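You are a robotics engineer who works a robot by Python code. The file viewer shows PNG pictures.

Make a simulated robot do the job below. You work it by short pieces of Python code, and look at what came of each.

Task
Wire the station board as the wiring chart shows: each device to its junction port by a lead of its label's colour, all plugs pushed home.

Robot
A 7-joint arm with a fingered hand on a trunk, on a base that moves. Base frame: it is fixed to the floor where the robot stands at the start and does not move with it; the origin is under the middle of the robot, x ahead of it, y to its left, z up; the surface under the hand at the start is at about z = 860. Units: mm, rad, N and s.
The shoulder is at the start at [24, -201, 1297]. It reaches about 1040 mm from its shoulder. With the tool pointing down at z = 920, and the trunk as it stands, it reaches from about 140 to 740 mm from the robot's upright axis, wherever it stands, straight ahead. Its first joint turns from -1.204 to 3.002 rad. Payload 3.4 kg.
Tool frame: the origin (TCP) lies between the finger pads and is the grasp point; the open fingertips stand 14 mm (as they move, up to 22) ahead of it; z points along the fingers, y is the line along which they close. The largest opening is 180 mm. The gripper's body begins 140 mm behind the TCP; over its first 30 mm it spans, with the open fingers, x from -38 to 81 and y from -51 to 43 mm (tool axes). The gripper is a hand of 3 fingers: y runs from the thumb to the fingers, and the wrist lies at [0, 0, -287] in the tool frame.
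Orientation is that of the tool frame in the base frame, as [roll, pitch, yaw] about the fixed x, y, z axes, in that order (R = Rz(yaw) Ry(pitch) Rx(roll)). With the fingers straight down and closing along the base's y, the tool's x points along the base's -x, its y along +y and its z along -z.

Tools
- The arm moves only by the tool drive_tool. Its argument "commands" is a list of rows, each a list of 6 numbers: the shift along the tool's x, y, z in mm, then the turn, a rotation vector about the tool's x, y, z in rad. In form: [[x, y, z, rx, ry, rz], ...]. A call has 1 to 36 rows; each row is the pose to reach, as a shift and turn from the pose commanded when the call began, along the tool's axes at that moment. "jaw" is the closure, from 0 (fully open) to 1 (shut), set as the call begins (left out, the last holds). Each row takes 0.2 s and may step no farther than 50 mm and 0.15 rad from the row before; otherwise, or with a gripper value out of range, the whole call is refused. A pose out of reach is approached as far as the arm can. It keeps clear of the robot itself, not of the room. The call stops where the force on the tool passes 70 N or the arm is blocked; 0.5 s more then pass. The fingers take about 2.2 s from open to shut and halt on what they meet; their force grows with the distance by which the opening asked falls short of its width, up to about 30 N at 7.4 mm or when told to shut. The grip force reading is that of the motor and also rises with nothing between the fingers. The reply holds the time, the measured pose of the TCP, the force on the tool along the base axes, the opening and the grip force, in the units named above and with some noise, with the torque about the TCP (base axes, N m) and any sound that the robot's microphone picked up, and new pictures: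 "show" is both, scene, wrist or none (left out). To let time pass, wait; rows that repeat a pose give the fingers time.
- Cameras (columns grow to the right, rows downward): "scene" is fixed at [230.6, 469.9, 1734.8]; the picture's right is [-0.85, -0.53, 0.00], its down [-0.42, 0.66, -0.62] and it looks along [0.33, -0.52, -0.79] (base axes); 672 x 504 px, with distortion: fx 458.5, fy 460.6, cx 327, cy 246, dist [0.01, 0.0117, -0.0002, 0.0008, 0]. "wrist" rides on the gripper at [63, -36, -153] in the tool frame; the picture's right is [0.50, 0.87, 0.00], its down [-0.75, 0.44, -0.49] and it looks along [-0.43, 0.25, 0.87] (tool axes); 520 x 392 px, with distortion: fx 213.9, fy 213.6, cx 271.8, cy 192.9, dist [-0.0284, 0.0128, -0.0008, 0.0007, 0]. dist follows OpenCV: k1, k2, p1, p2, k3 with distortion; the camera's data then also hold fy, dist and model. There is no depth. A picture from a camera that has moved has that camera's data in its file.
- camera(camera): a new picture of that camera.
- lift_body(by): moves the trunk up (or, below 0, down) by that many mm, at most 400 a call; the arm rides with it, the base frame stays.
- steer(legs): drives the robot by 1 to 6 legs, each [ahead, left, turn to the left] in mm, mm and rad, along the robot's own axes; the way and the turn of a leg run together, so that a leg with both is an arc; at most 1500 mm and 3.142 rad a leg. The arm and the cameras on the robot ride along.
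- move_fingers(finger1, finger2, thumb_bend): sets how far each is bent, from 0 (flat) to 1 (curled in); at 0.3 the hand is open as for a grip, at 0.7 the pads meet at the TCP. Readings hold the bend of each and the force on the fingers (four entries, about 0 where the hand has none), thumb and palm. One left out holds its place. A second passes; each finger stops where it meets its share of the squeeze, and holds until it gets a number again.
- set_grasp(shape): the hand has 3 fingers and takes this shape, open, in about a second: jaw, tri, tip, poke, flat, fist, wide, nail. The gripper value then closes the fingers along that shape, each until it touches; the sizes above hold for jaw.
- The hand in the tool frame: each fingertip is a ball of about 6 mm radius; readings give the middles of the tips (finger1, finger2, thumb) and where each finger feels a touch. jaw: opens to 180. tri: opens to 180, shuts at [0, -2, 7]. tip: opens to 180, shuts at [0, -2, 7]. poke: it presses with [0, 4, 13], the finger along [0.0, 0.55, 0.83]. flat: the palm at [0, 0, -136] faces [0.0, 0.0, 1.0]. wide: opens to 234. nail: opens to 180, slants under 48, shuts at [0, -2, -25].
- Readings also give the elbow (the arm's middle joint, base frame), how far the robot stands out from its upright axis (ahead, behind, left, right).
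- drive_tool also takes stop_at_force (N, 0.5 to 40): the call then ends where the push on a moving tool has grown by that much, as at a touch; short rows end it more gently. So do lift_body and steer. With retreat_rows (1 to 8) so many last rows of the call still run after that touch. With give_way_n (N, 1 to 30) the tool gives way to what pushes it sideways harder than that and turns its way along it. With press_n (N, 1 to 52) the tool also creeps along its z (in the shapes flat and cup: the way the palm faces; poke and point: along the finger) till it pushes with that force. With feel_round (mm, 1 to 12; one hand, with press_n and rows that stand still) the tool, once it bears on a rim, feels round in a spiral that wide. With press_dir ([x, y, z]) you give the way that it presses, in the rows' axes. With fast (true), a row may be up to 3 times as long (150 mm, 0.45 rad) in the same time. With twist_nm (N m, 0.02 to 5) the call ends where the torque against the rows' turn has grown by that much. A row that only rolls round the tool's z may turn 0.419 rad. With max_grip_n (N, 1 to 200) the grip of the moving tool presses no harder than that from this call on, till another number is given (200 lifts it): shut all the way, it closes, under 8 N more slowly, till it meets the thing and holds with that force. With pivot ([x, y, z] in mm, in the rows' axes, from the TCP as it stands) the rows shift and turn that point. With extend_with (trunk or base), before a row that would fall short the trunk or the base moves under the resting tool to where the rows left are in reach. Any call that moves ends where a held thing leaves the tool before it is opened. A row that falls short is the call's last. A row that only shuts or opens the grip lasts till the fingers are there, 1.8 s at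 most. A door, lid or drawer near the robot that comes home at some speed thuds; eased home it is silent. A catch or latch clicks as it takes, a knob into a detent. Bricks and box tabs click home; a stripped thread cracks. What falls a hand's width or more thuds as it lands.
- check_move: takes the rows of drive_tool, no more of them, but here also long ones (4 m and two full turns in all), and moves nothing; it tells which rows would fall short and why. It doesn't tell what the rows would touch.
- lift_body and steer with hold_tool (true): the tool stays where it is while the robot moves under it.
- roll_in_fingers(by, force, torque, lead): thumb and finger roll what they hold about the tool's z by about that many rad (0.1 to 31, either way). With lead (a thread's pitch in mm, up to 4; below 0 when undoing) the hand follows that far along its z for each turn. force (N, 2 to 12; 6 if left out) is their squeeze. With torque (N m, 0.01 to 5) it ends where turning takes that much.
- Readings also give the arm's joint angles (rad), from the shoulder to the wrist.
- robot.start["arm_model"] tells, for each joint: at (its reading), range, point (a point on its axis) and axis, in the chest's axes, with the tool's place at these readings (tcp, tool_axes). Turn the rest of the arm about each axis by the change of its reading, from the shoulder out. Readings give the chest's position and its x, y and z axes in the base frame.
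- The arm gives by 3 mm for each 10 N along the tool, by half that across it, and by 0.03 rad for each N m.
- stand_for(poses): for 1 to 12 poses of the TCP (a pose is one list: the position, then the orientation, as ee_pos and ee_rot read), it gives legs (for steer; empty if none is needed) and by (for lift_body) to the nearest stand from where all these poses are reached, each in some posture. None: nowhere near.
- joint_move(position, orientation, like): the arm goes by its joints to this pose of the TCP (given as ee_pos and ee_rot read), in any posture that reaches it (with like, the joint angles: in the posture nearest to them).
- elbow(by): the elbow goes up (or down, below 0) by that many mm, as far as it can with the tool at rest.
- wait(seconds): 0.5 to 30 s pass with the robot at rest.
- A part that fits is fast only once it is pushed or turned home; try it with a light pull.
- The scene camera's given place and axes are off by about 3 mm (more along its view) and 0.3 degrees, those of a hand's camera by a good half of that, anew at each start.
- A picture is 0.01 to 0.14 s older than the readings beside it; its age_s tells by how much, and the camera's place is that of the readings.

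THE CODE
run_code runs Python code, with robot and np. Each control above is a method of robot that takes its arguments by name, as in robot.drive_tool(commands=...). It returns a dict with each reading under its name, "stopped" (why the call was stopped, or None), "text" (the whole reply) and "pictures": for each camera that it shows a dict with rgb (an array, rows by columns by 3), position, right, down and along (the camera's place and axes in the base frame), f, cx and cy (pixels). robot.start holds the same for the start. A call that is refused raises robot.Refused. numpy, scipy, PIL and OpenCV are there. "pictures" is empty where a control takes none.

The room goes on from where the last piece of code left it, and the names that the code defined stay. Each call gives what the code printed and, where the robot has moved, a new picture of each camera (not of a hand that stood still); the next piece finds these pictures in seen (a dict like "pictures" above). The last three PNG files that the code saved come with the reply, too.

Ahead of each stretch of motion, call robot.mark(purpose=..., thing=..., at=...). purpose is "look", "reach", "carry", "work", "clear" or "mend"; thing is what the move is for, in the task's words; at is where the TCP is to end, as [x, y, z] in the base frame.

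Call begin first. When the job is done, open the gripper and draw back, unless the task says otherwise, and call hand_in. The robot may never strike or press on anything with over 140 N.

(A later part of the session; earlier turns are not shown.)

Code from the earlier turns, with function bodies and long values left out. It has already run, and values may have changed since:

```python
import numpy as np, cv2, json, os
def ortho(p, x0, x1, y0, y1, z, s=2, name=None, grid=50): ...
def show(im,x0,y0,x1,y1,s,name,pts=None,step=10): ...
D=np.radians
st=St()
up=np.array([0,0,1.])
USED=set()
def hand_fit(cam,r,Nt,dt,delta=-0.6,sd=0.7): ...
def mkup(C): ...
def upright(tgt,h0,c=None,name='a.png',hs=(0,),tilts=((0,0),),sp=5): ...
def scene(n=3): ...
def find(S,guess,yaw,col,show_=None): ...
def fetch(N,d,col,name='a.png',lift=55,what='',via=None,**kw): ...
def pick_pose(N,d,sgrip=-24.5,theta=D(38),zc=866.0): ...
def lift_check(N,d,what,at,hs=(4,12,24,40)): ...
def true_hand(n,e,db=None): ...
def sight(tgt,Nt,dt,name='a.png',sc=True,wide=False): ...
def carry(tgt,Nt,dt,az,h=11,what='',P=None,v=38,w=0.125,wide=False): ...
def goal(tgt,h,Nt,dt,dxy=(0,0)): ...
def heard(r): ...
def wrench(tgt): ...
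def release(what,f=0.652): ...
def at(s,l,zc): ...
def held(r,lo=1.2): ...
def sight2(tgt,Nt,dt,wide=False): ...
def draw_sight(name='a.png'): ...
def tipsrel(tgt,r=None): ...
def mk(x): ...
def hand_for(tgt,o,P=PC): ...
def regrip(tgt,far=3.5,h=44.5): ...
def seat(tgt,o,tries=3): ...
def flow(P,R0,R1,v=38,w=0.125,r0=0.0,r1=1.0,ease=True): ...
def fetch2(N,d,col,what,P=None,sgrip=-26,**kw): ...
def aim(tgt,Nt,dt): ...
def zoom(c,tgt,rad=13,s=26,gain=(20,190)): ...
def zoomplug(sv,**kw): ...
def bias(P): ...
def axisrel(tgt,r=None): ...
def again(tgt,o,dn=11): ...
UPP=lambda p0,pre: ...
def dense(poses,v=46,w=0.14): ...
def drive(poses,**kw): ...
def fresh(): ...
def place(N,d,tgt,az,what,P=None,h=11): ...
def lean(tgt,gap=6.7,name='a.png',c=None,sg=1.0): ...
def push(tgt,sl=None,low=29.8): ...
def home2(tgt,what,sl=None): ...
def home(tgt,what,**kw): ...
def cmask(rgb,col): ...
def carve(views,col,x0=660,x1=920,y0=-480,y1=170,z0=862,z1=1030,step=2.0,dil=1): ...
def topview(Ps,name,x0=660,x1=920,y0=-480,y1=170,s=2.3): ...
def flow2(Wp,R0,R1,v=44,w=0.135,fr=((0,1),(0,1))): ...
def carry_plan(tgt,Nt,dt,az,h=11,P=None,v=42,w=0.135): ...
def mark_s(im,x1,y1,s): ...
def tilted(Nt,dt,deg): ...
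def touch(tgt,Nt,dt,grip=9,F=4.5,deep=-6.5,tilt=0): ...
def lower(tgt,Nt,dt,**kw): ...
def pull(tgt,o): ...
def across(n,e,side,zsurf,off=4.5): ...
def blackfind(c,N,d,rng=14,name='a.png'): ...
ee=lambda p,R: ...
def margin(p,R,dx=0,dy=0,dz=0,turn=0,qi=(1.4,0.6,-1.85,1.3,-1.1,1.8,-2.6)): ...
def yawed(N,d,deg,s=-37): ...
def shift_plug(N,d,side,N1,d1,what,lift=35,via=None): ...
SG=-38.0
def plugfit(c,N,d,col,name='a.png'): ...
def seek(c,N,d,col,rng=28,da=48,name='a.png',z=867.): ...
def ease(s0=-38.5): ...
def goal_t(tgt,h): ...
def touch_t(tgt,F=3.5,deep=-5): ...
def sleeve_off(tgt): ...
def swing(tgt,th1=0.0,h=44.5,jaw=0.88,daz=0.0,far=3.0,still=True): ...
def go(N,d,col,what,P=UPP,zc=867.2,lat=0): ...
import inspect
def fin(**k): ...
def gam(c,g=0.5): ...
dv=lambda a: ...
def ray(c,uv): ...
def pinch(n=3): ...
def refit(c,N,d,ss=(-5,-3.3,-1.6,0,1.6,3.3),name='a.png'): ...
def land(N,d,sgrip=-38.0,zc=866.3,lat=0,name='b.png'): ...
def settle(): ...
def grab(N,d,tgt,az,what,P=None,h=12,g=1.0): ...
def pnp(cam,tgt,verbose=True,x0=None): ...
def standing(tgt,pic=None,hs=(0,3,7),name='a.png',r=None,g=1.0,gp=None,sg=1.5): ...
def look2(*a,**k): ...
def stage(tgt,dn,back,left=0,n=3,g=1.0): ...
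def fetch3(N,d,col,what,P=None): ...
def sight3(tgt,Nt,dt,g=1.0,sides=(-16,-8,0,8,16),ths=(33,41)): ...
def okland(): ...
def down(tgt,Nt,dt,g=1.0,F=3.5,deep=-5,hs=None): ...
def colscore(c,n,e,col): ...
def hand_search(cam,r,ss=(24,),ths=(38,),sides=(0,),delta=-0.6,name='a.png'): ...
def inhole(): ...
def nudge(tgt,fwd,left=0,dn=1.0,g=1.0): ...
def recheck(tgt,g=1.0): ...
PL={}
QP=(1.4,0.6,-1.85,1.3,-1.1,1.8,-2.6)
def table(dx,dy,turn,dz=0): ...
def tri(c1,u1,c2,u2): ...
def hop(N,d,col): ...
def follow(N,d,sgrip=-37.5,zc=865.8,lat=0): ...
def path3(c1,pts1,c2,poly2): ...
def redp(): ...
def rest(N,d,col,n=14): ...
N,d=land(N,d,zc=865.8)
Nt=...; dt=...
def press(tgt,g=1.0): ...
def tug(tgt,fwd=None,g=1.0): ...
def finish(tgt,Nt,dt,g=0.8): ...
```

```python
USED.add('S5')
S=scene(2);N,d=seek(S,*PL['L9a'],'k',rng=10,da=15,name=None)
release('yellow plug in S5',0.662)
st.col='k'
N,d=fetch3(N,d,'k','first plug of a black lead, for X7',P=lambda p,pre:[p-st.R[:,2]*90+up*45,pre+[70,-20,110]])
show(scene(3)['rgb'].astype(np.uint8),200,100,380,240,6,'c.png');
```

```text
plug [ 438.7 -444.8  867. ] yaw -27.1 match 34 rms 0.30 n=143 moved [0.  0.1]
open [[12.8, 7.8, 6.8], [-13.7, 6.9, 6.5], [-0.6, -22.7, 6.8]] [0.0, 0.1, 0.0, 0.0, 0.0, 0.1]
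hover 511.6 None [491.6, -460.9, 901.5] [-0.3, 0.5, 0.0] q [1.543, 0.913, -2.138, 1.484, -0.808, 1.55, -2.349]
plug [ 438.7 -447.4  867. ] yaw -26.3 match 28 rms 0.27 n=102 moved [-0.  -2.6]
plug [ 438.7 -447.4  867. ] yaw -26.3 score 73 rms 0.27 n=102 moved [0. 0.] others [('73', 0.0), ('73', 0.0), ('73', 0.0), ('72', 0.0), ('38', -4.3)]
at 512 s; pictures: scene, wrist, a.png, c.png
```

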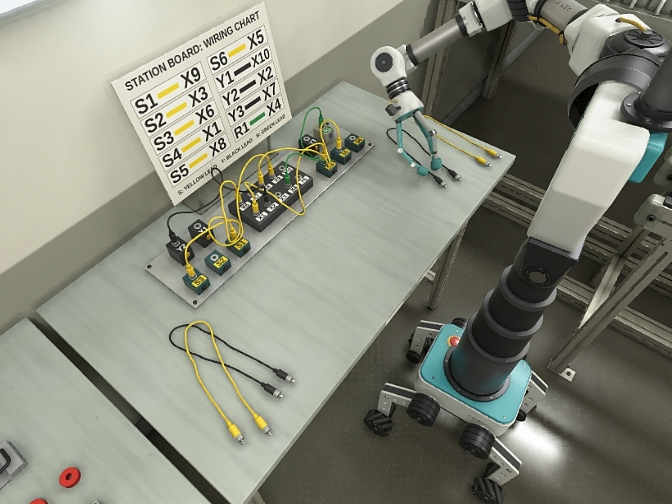

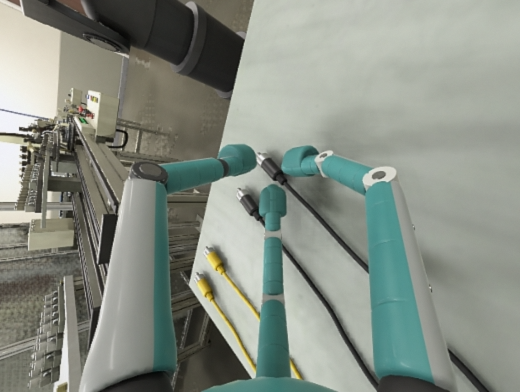

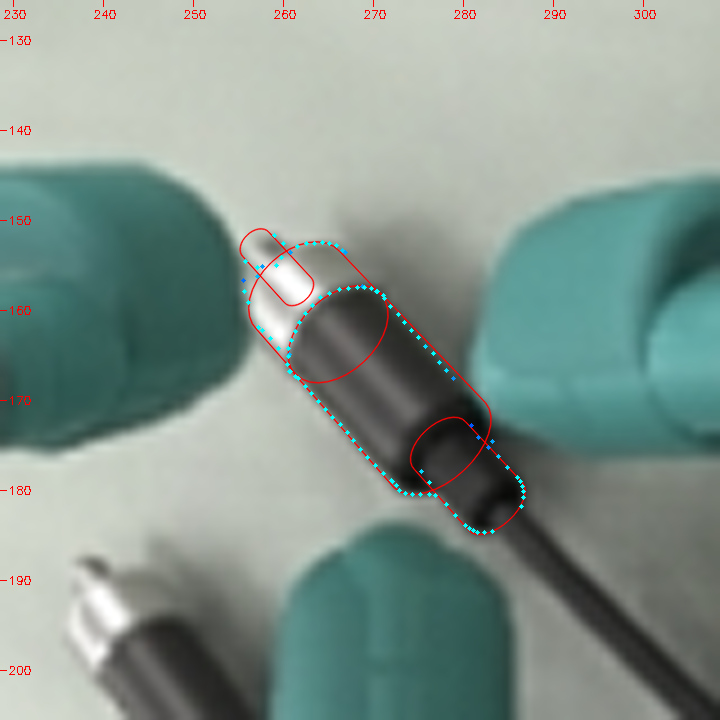

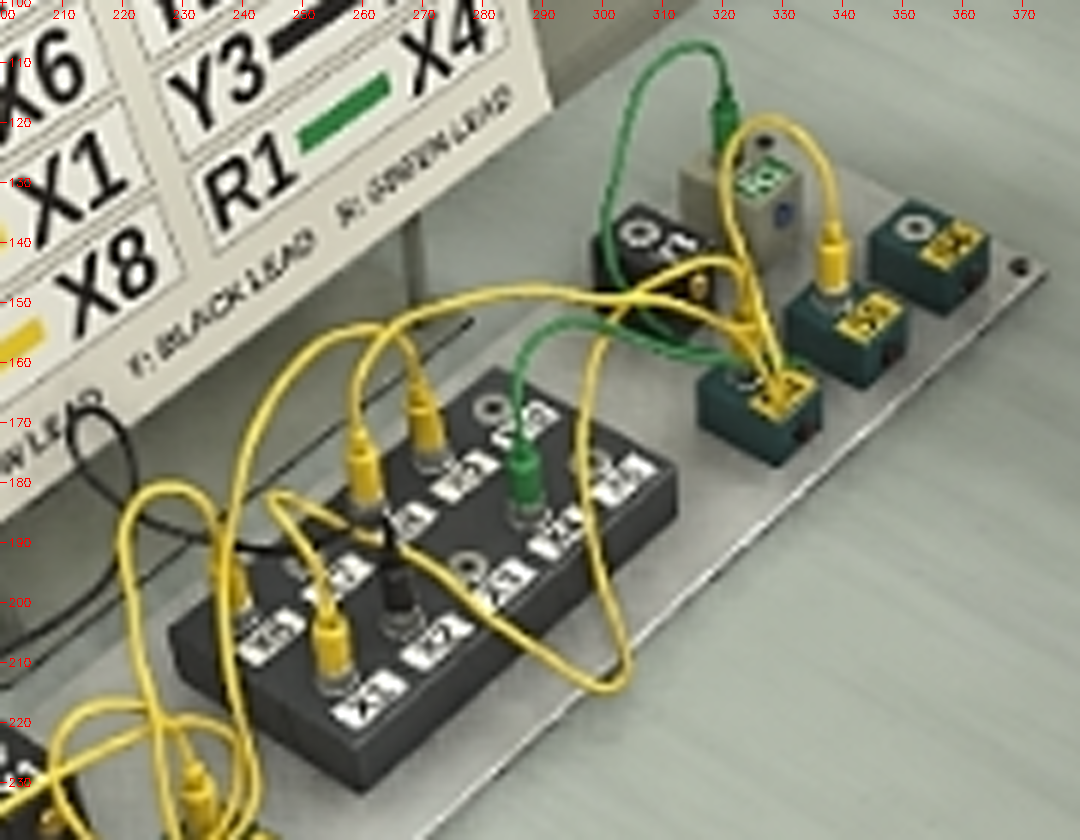

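```python
robot.mark(purpose='reach',thing='first plug of a black lead, for Y3',at=[float(v) for v in pick_pose(N,d,sgrip=SG)[0]])
N,d=land(N,d,zc=865.6)
Nt=None
if okland():
    P=dict(via=[(510,-458,950),(630,-425,1040),(765,-385,1072)],last=(-12,-1,42),fr=((0,.03,.85,1),(0,0,1,1)))
    Nt,dt=grab(N,d,'Y3',D(5),'first plug of the black lead, to Y3',P=P,g=0.55)
    show(scene(2)['rgb'].astype(np.uint8),260,80,480,220,5,'c.png')
```

```text
landed 513.0 [474.3, -465.6, 877.0] [-0.7, -0.3, 2.5] [1.7, 1.5] [[11.8, 9.6, 13.9], [-10.8, 9.9, 13.6], None]
plug [ 438.1 -448.7  867. ] yaw -26.4 score 53 rms 0.28 n=80 moved [-0.6 -1.3] others [('53', -0.0), ('53', -0.0), ('53', 0.0), ('37', 3.8)]
tips in plug frame [[-39.2, 13.9, 0.4], [-38.9, -12.2, 0.4], [-20.6, 0.5, 23.8]]
   514.4 [0.68, 0.68, 0.63] [3.0, 2.7] [[8.6, 5.1, 7.8], [-8.4, 5.1, 8.0]] [[4.3, 5.1, 9.1], [-3.8, 4.9, 9.2], None] z [866.1 866. ] Fz 1.95
   515.8 [0.69, 0.69, 0.63] [3.9, 3.8] [[7.5, 3.3, 8.1], [-9.3, 2.9, 8.3]] [[4.1, 4.2, 8.6], [-3.7, 3.9, 7.9], None] z [867.4 867.6] Fz 0.14
half width 8.4 centre -0.9 tips z [867.4 867.6] landing z 867.4
expected side 2
carried 519.6 None [818.5, -364.7, 977.3] ff [4.4, 4.4, 0.0, 0.0, 0.0, 0.0] [[7.6, 4.8, 8.0], [-9.3, 5.1, 7.7], [-0.6, -22.7, 6.8]] [[3.2, 4.9, 7.5], [-4.2, 4.8, 8.6], None] q [1.906, 0.564, -2.068, 1.756, -2.072, 1.04, -1.71]
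score 36 (colour 0) N [ -4.52 -11.3   41.15] theta 25.6 side -6.0 tip [ -5.57 -15.6   50.12] off x 0.2 n -0.3 s -37.2 rms 0.33 n=62
score 34 (colour 0) N [  0.15 -19.81  36.35] theta 41.5 side 1.5 tip [  0.4  -26.44  43.84] off x 0.0 n 0.3 s -37.8 rms 0.34 n=59
score 34 (colour 0) N [  0.1  -19.69  36.46] theta 41.2 side 1.4 tip [  0.34 -26.27  43.98] off x 0.1 n 0.3 s -37.8 rms 0.34 n=58
pnp [-0.23  1.09 -1.42  3.56  0.04  0.85] {'S6': 0.08, 'Y3': 0.02} TCP shift [-0.17  1.54 -1.67]
tip - socket [ 9.8 -3.2 14.3] pin dir [ 0.2  -0.14 -0.97] 2.6 s
at 520 s; pictures: scene, wrist, b.png, a.png, c.png
```

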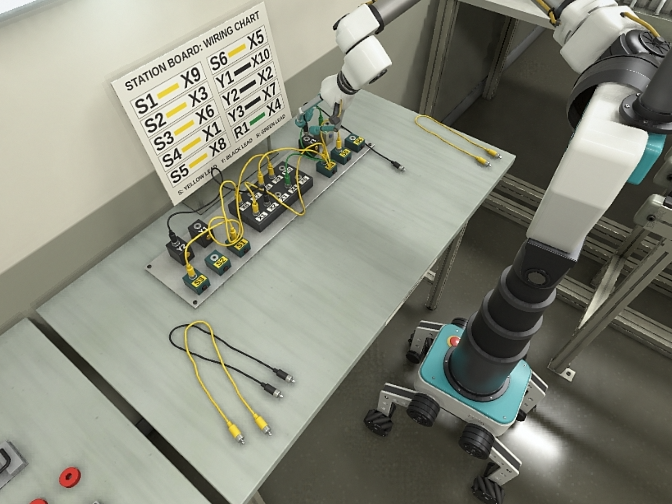

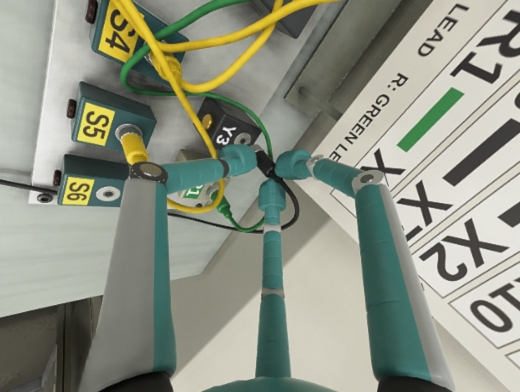

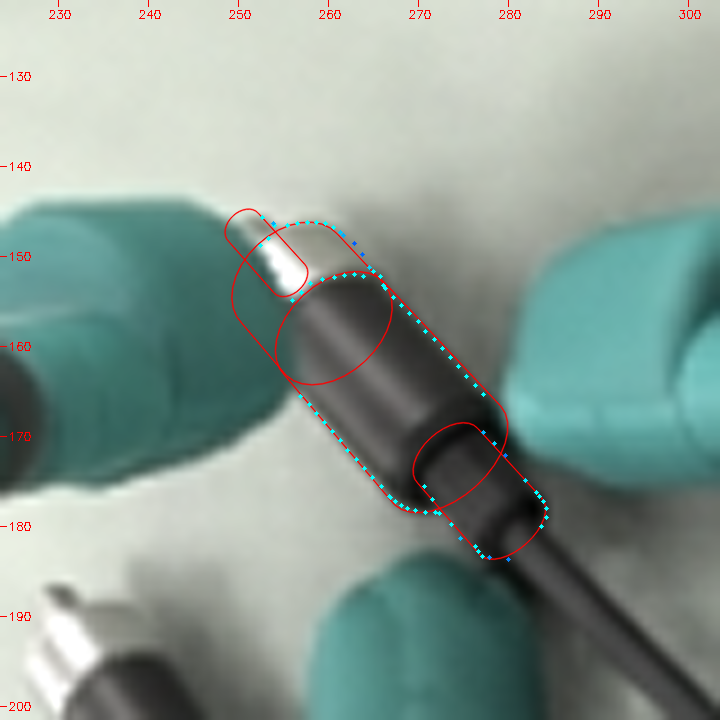

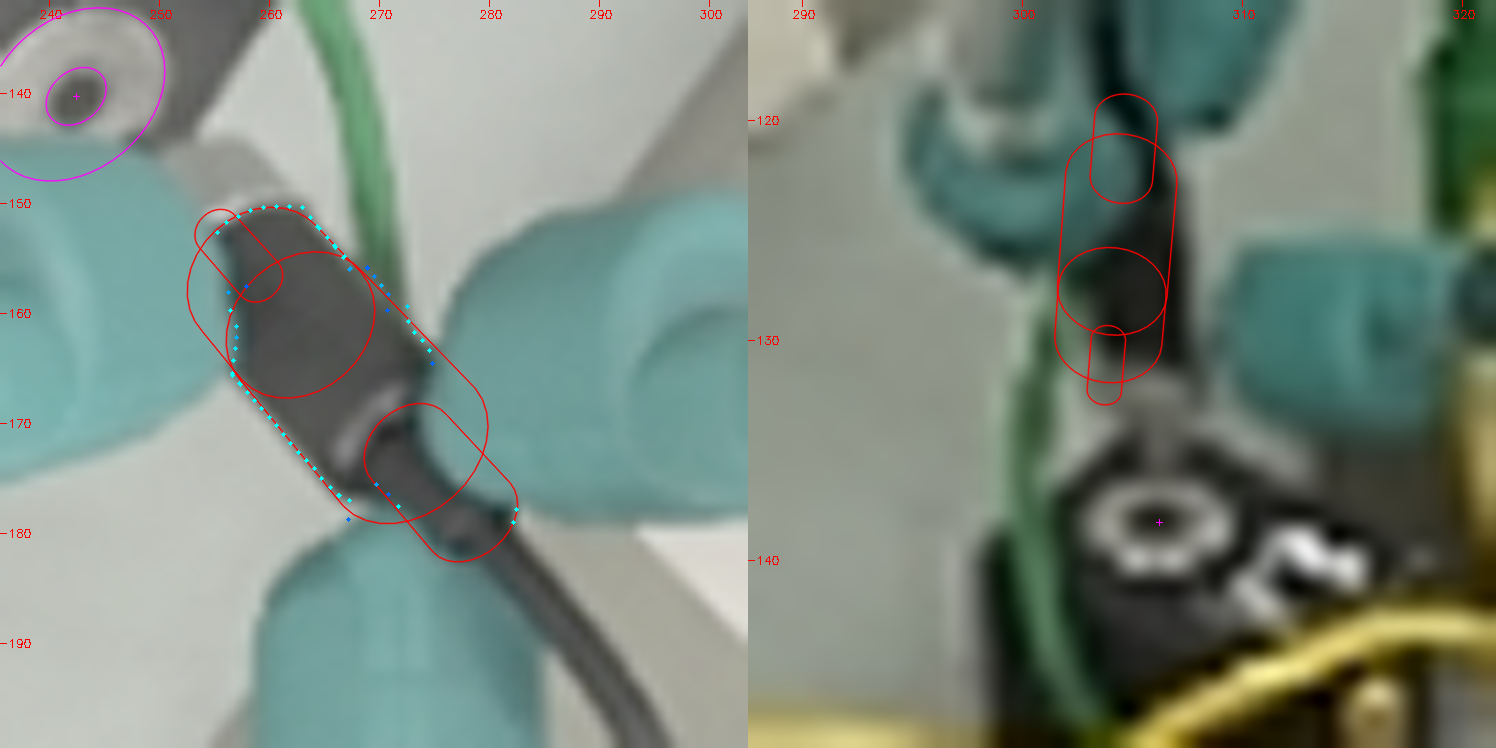

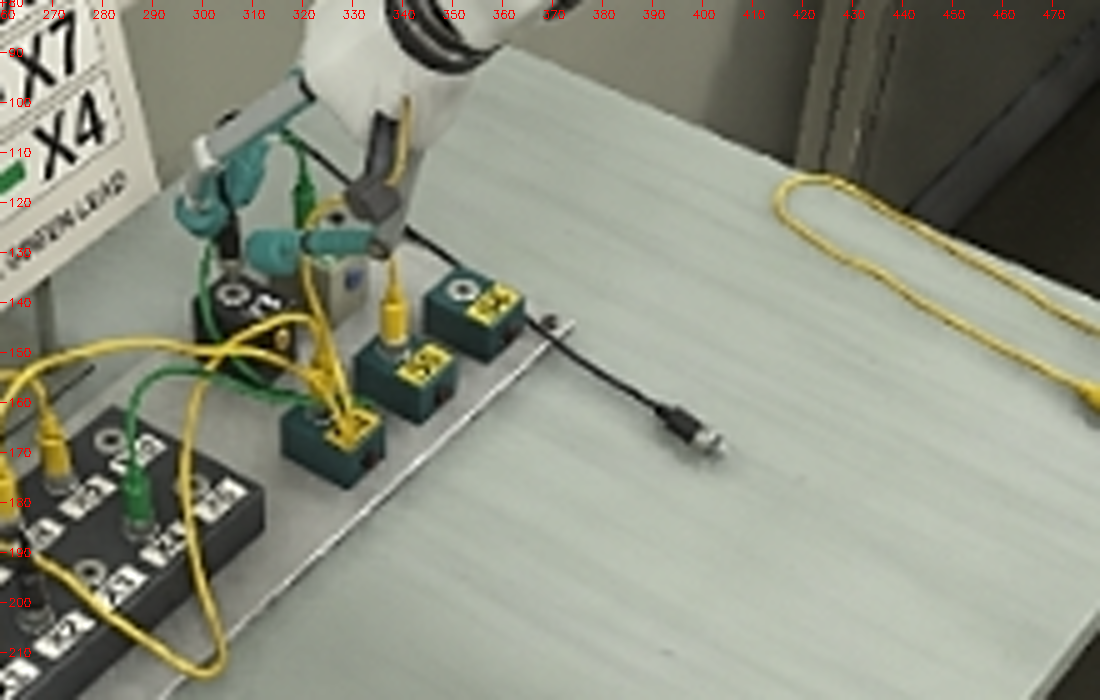

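```python
src=inspect.getsource(hand_search).replace("cs=colscore(tc,n,e,st.col) if st.col=='y' else 0","cs=colscore(tc,n,e,st.col)")
exec(src);st.kthr=105
fresh();st.r['pictures']['scene']=scene(2)
Nt,dt=sight3('Y3',Nt,dt,g=0.55,sides=(-4,2),ths=(33,38,42,46));draw_sight('a.png')
```

```text
score 45 (colour 36) N [  0.17 -19.91  36.29] theta 41.7 side 1.5 tip [  0.43 -26.56  43.75] off x 0.1 n 0.4 s -37.8 rms 0.36 n=61
score 45 (colour 36) N [  0.16 -19.9   36.31] theta 41.7 side 1.4 tip [  0.41 -26.54  43.77] off x 0.1 n 0.4 s -37.8 rms 0.36 n=61
score 45 (colour 36) N [  0.17 -19.92  36.3 ] theta 41.8 side 1.5 tip [  0.42 -26.58  43.76] off x 0.0 n 0.4 s -37.8 rms 0.36 n=61
pnp [-0.1   1.13 -1.51  3.91 -0.23  0.92] {'S6': 0.09, 'Y3': 0.02} TCP shift [-0.01  1.62 -1.76]
tip - socket [-2.4  3.3 12.3] pin dir [-0.07  0.   -1.  ] 2.4 s
at 520 s; pictures: a.png
```

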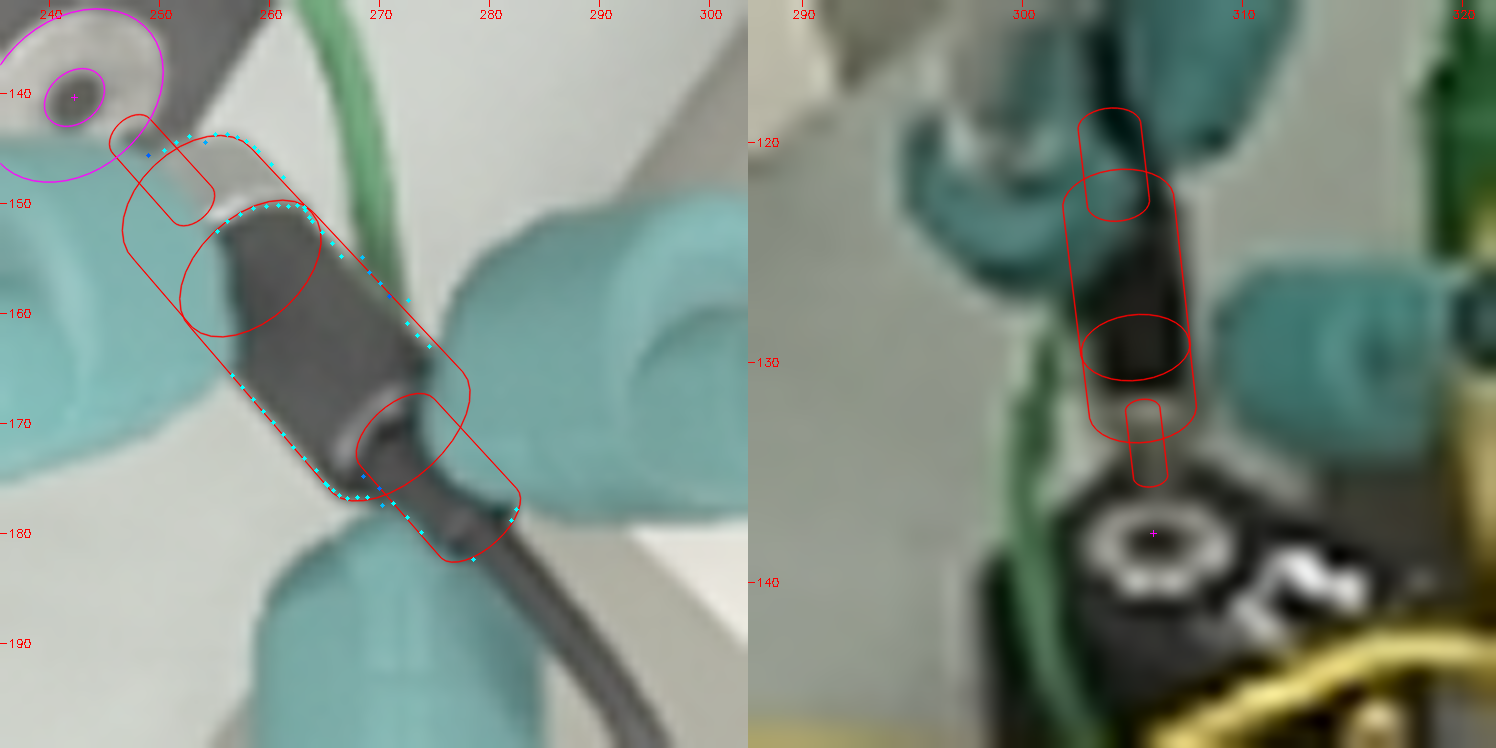

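```python
ok=finish('Y3',Nt,dt,g=0.55);print(ok)
```

```text
touched 522.1 None [817.7, -367.3, 958.9] F [1.0, 0.5, 3.3] ff [5.1, 5.1, 0.0, 0.0, 0.1, 0.0] [[6.1, 5.2, 8.0], [-9.3, 5.1, 7.7], [-0.6, -22.7, 6.8]]
tip - socket by the readings [ 0.6 -0.1 -5.4] []
   pinch rel socket (toward hand, left, up) [-0.3 -0.6 42.8] half width 7.7 F [1.0, 0.5, 3.3] ff [5.1, 5.1] 0.1 []
score 47 (colour 40) N [  0.07 -18.51  37.18] theta 42.1 side 2.6 tip [  0.52 -25.2   44.59] off x -0.0 n 2.1 s -37.7 rms 0.37 n=62
score 47 (colour 40) N [  0.07 -18.5   37.18] theta 42.1 side 2.6 tip [  0.52 -25.19  44.6 ] off x -0.0 n 2.1 s -37.7 rms 0.37 n=62
score 47 (colour 40) N [  0.07 -18.49  37.16] theta 42.0 side 2.5 tip [  0.51 -25.18  44.58] off x 0.0 n 2.1 s -37.6 rms 0.36 n=62
pnp [ 0.15  0.36 -0.79  2.61 -1.36  0.31] {'Y3': 0.04} TCP shift [ 0.29  0.62 -0.81]
by the picture: tip (toward hand, left, up) [-2.6 -0.7 -4.2] sleeve [-2.6 -1.3 41.8]
False
at 522 s; pictures: scene, wrist, b.png
```

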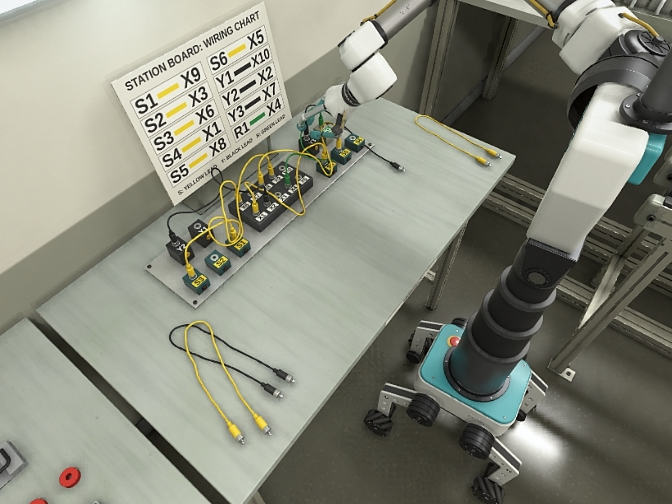

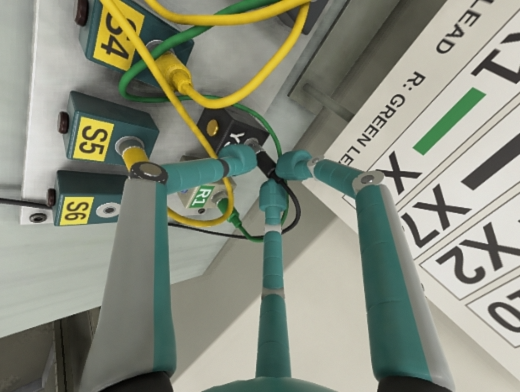

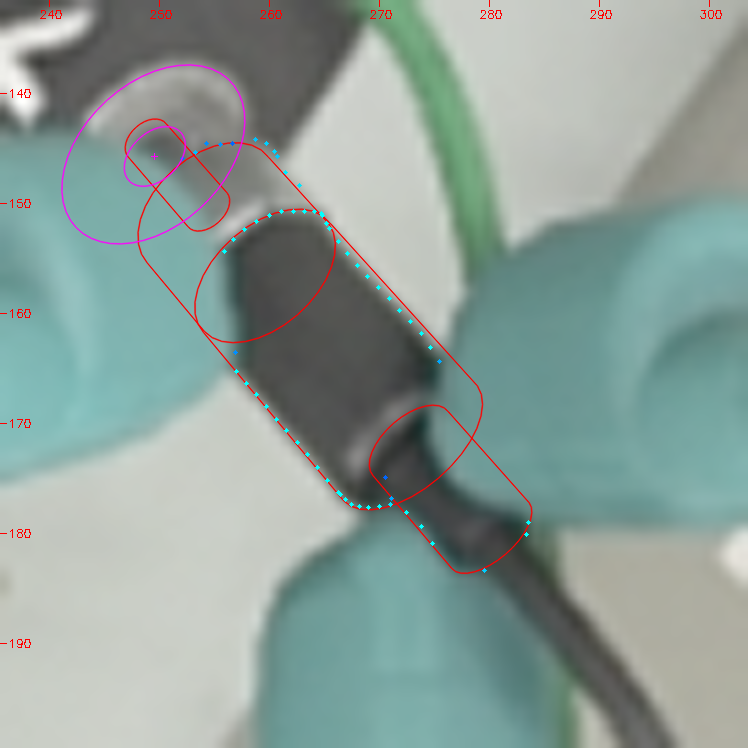

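```python
def inhole(): return (np.linalg.norm(st.tip2[:2])<2.3 and st.tip2[2]<-0.9 or np.linalg.norm(st.tip2[:2])<3.6 and st.tip2[2]<-2.6 and st.tip[2]<-2.6) and np.linalg.norm(st.sl[:2])<3.6 and st.r['force'][2]>1.2
st.gap,st.sl=standing('Y3',hs=(6,),gp=6,g=0.7,name='b.png');redp();st.o=tipsrel('Y3')
if np.linalg.norm(st.sl[:2])<4 and press('Y3',g=0.7): tug('Y3',g=0.7)
S=scene(3);ortho(S,300,900,-700,-200,867,s=1.8,name='s.png');
```

```text
pnp [ 0.15  0.36 -0.79  2.61 -1.36  0.31] {'Y3': 0.04} TCP shift [ 0.29  0.62 -0.81]
score 33 gap 5.9 rms 0.29 sleeve (toward hand, left, up) [-4.7 -2.3 41.6]
   pinch rel socket (toward hand, left, up) [-0.5 -1.  43.3] half width 7.7 F [1.0, 0.5, 3.3] ff [5.1, 5.1] 0.1 []
at 522 s; pictures: b.png, s.png
```

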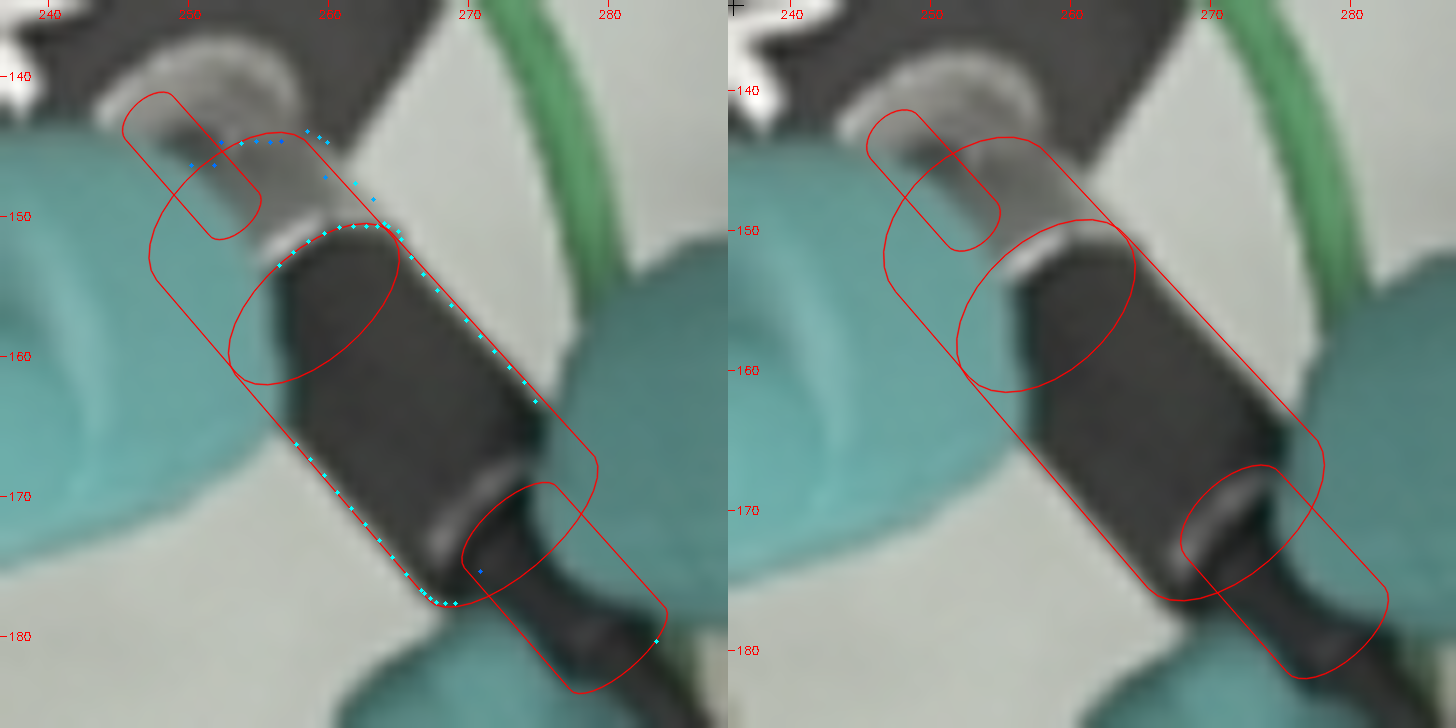

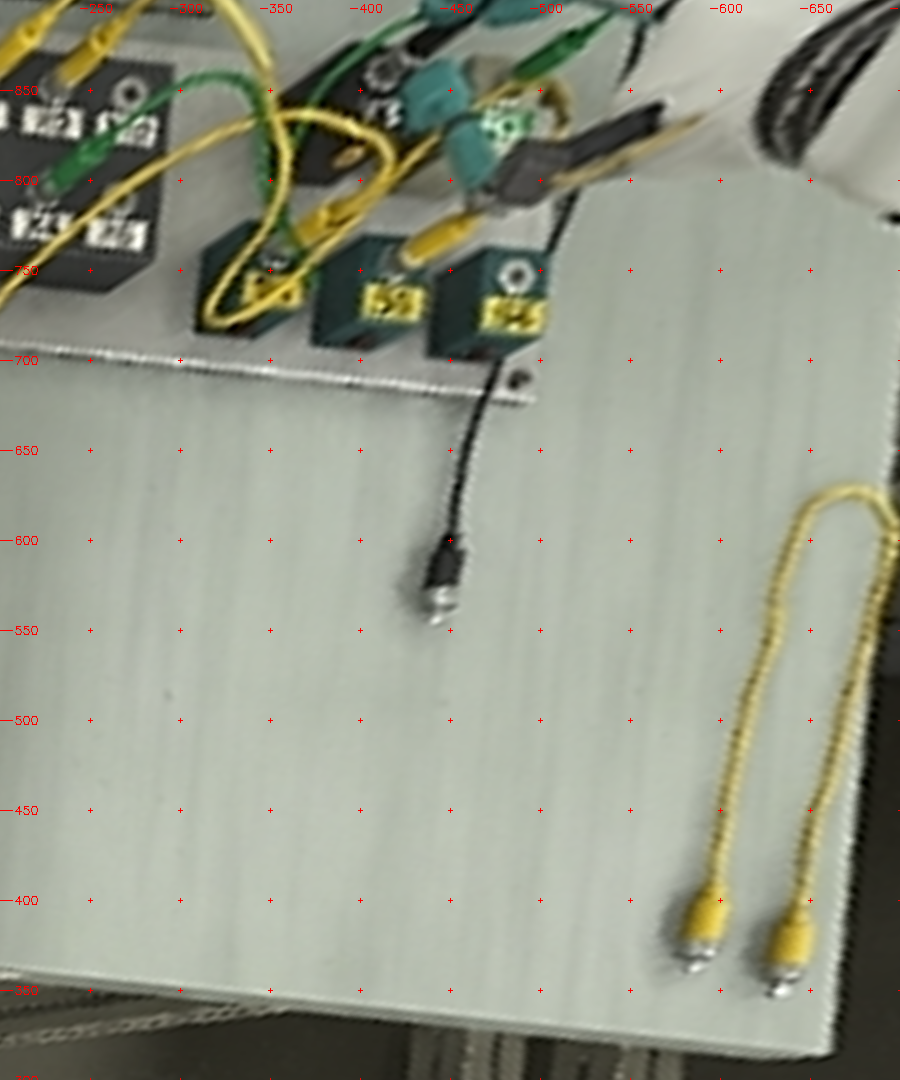

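```python
st.sl=np.array([-1.5,-0.8,43.]);st.o=tipsrel('Y3')
if press('Y3',g=0.8): tug('Y3',g=0.8)
```

```text
pinch rel socket (toward hand, left, up) [-0.5 -1.  43.3] half width 7.7 F [1.0, 0.5, 3.3] ff [5.1, 5.1] 0.1 []
523.3 None [[7.9, 7.3, 9.0], [-9.4, 8.8, 7.4]]
   pinch rel socket (toward hand, left, up) [-0.5  2.  40.7] half width 8.7 F [0.7, 0.6, 7.8] ff [6.6, 6.2] 0.0 []
pnp [-0.41  0.92 -1.36  3.37  0.12  0.37] {'S6': 0.02} TCP shift [-0.39  1.26 -1.62]
score 33 gap 5.1 rms 0.29 sleeve (toward hand, left, up) [-2.5  1.2 41. ]
524.6 None [[7.3, 10.0, 7.8], [-8.9, 9.3, 8.0]]
   pinch rel socket (toward hand, left, up) [ 2.7  0.3 32.5] half width 8.1 F [0.3, 0.6, 9.3] ff [6.5, 5.4] 0.0 ['heard: snap']
no rings
score 46 gap -2.7 rms 0.30 sleeve (toward hand, left, up) [-0.9 -1.3 33.3]
   pinch rel socket (toward hand, left, up) [ 1.   0.1 37.2] half width 8.6 F [0.0, -0.6, -1.9] ff [2.3, 2.2] 0.0 []
pnp [-0.28  0.56 -0.91  2.22 -0.18  0.46] {'S6': 0.03} TCP shift [-0.23  0.81 -1.06]
score 37 gap -0.6 rms 0.28 sleeve (toward hand, left, up) [-1.9 -1.3 35.3]
at 526 s; pictures: scene, wrist, a.png, c.png
```

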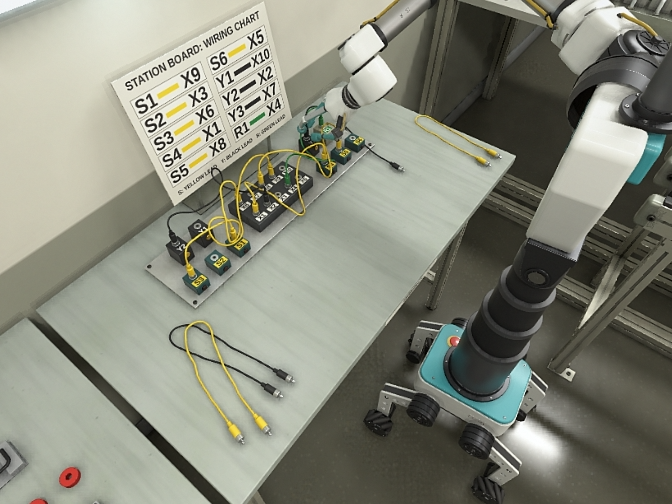

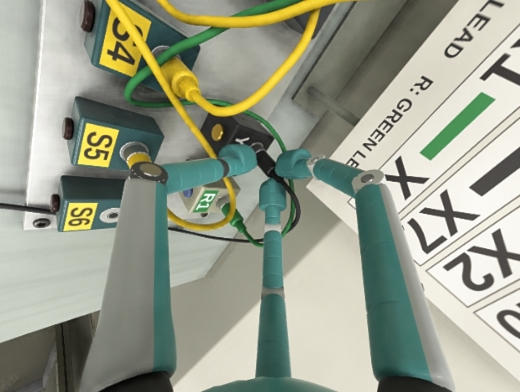

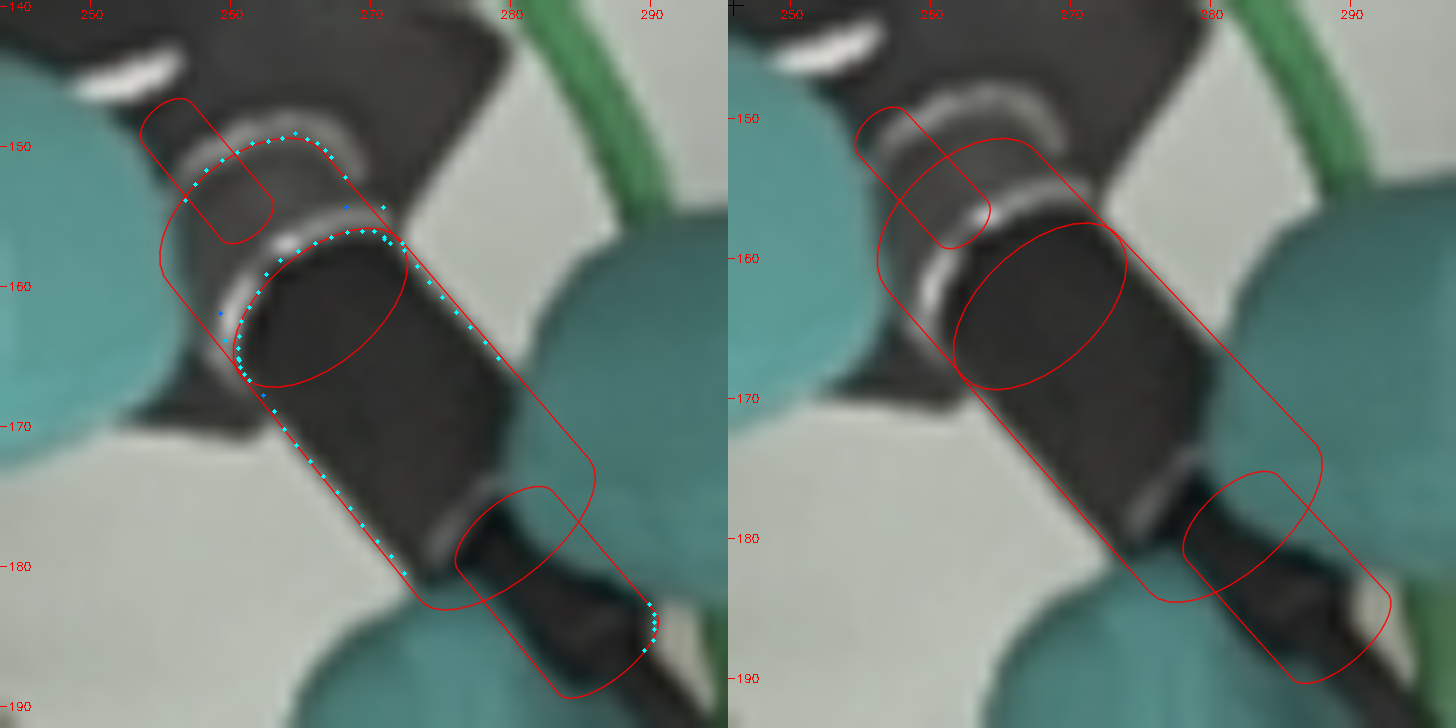

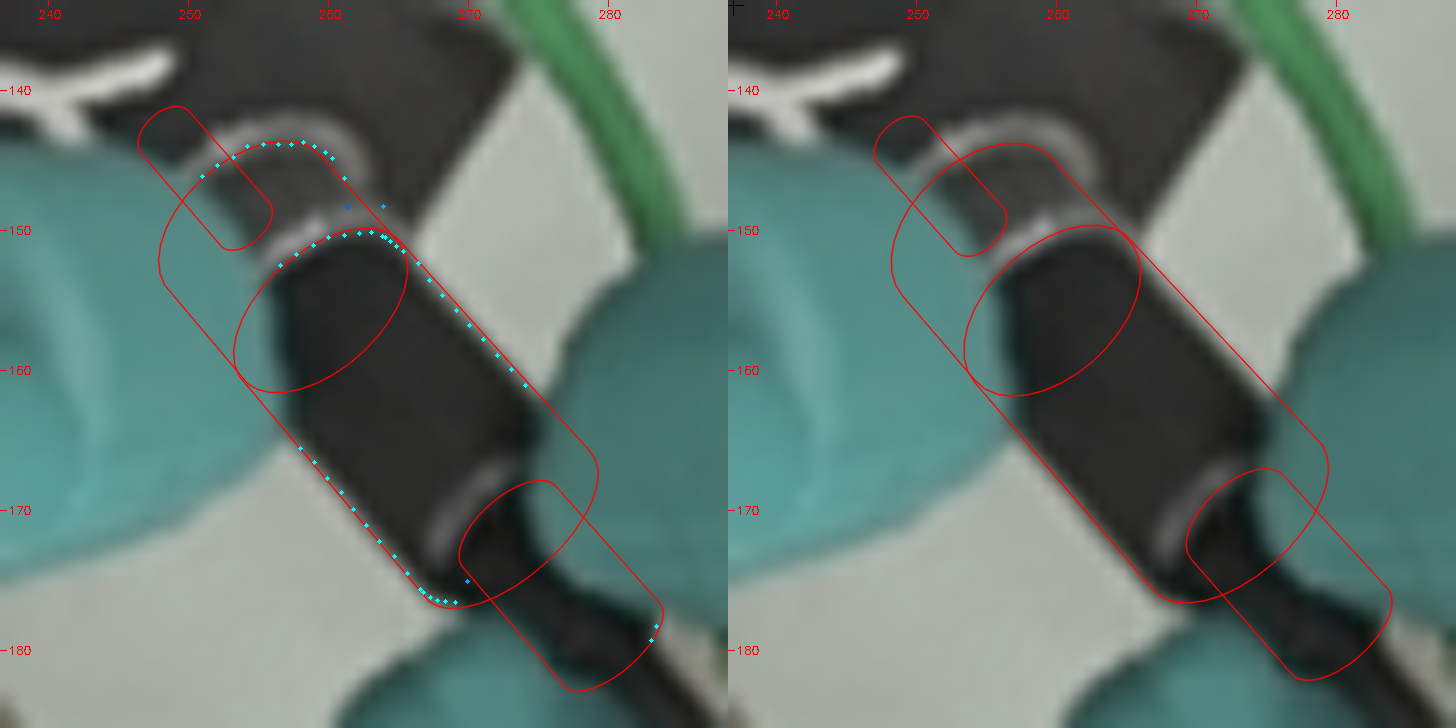

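```python
USED.add('Y3')
N,d=seek(scene(2),np.array([561,-445,867.]),dv(-7),'k',rng=14,da=20,name=None)
print(margin(*pick_pose(N,d,sgrip=SG,zc=867),qi=QP))
release('black plug in Y3',0.662)
N,d=rest(N,d,'k')
N,d=fetch3(N,d,'k','second plug of the black lead from Y3',P=lambda p,pre:[p-st.R[:,2]*95+up*70,pre+[50,5,170]])
show(scene(3)['rgb'].astype(np.uint8),200,80,420,240,5,'c.png');
```

```text
plug [ 562.3 -439.7  867. ] yaw -14.0 match 34 rms 0.27 n=145 moved [1.3 5.3]
(0.21, 6, 0.1, array([ 1.49,  0.51, -2.24,  0.88, -0.73,  1.8 , -2.72]), array([ 524., -617., 1221.]))
open [[13.8, 6.8, 7.6], [-13.4, 8.6, 8.2], [-0.6, -22.7, 6.8]] [0.1, 0.0, 0.1, 0.0, 0.0, 0.0]
plug [ 562.4 -439.6  867. ] yaw -14.2 match 33 rms 0.27 n=146 moved [0.1 0.1]
plug [ 562.3 -439.6  867. ] yaw -14.3 match 33 rms 0.26 n=146 moved [-0.1  0. ]
hover 530.6 None [616.6, -444.8, 899.7] [-0.1, 0.2, 0.5] q [1.466, 0.499, -2.093, 0.831, -0.806, 1.881, -2.658]
plug [ 558.5 -442.4  867. ] yaw -12.8 match 29 rms 0.34 n=75 moved [-3.8 -2.8]
plug [ 562.7 -443.5  867. ] yaw -12.3 score 70 rms 0.27 n=100 moved [ 4.1 -1.1] others [('70', -0.0), ('69', -0.0), ('40', 2.7), ('34', 8.5), ('32', 7.2)]
at 531 s; pictures: scene, wrist, a.png, c.png
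```

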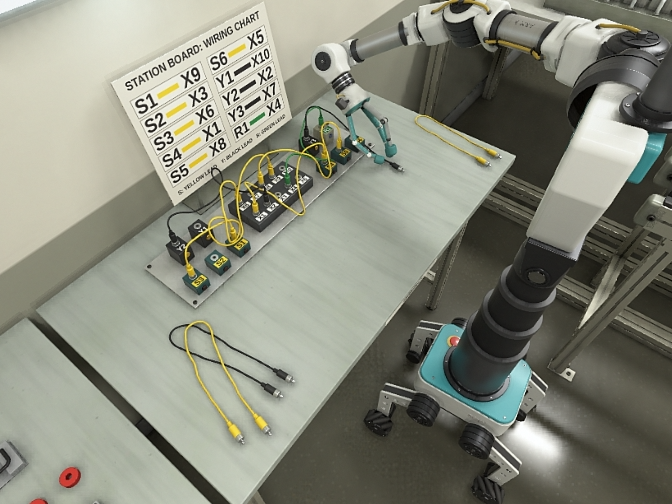

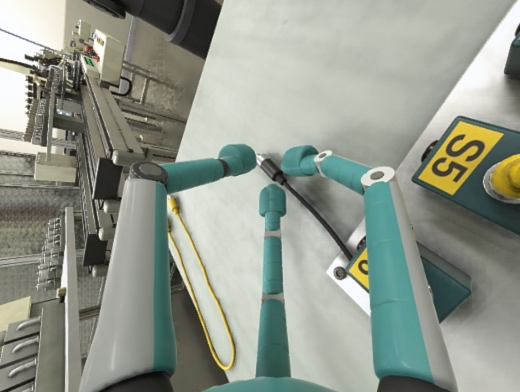

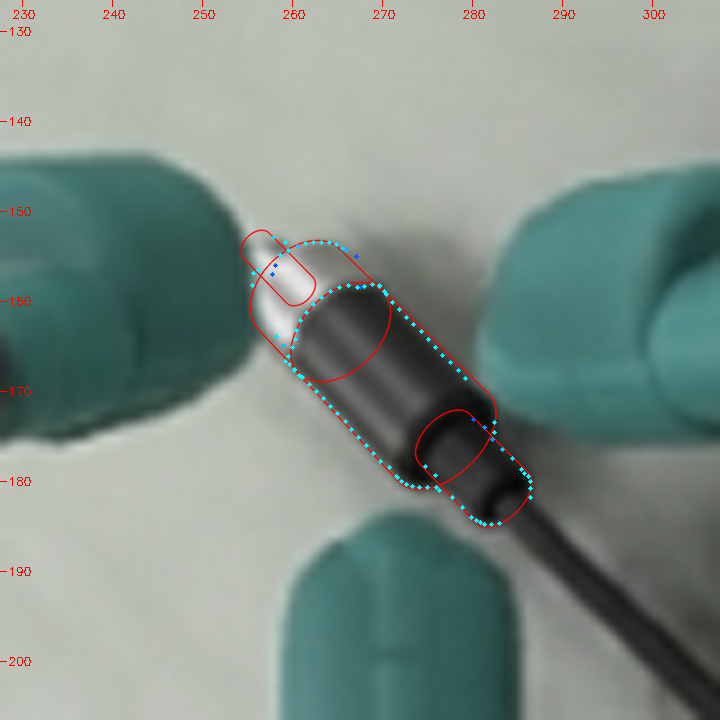

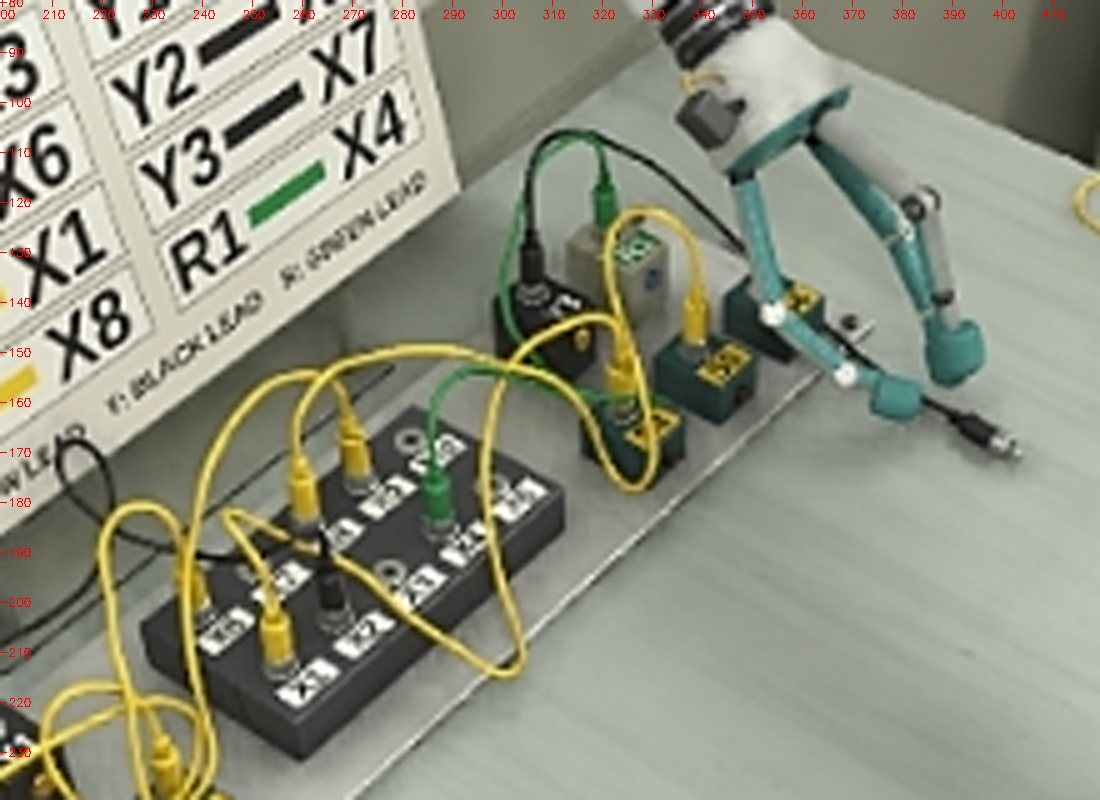

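```python
cw=st.sv2[0];S1=scene(4);show(cw['rgb'],150,150,330,270,6,'a.png');show(gam(S1,0.7)['rgb'],290,90,370,150,14,'b.png')
print('black');path3(cw,[(296,203),(292,224),(270,236),(240,237),(210,232),(175,225)],S1,[(306,125),(306,114),(310,108),(316,106),(324,110),(334,118),(348,130)])
print('green');path3(cw,[(240,230),(255,240),(275,233),(285,215)],S1,[(320,116),(319,109),(315,106),(309,109),(304,118),(301,130)])
```

```text
black
(296, 203) (array([ 829., -372.,  983.]), 0.3) [306. 116.]
(292, 224) (array([ 831., -389.,  991.]), 0.3) [308. 110.]
(270, 236) (array([ 838., -422.,  978.]), 0.2) [313. 106.]
(240, 237) (array([ 849., -471.,  943.]), 0.0) [319. 107.]
(210, 232) (array([ 836., -498.,  909.]), 0.1) [328. 113.]
(175, 225) (array([ 810., -520.,  873.]), 0.3) [340. 123.]
green
(240, 230) (array([ 824., -437.,  955.]), 0.0) [320. 112.]
(255, 240) (array([ 817., -420.,  979.]), 0.4) [319. 109.]
(275, 233) (array([ 778., -364., 1007.]), 0.1) [320. 116.]
(285, 215) (array([ 841., -396.,  976.]), 0.1) [307. 112.]
at 531 s; pictures: a.png, b.png
```

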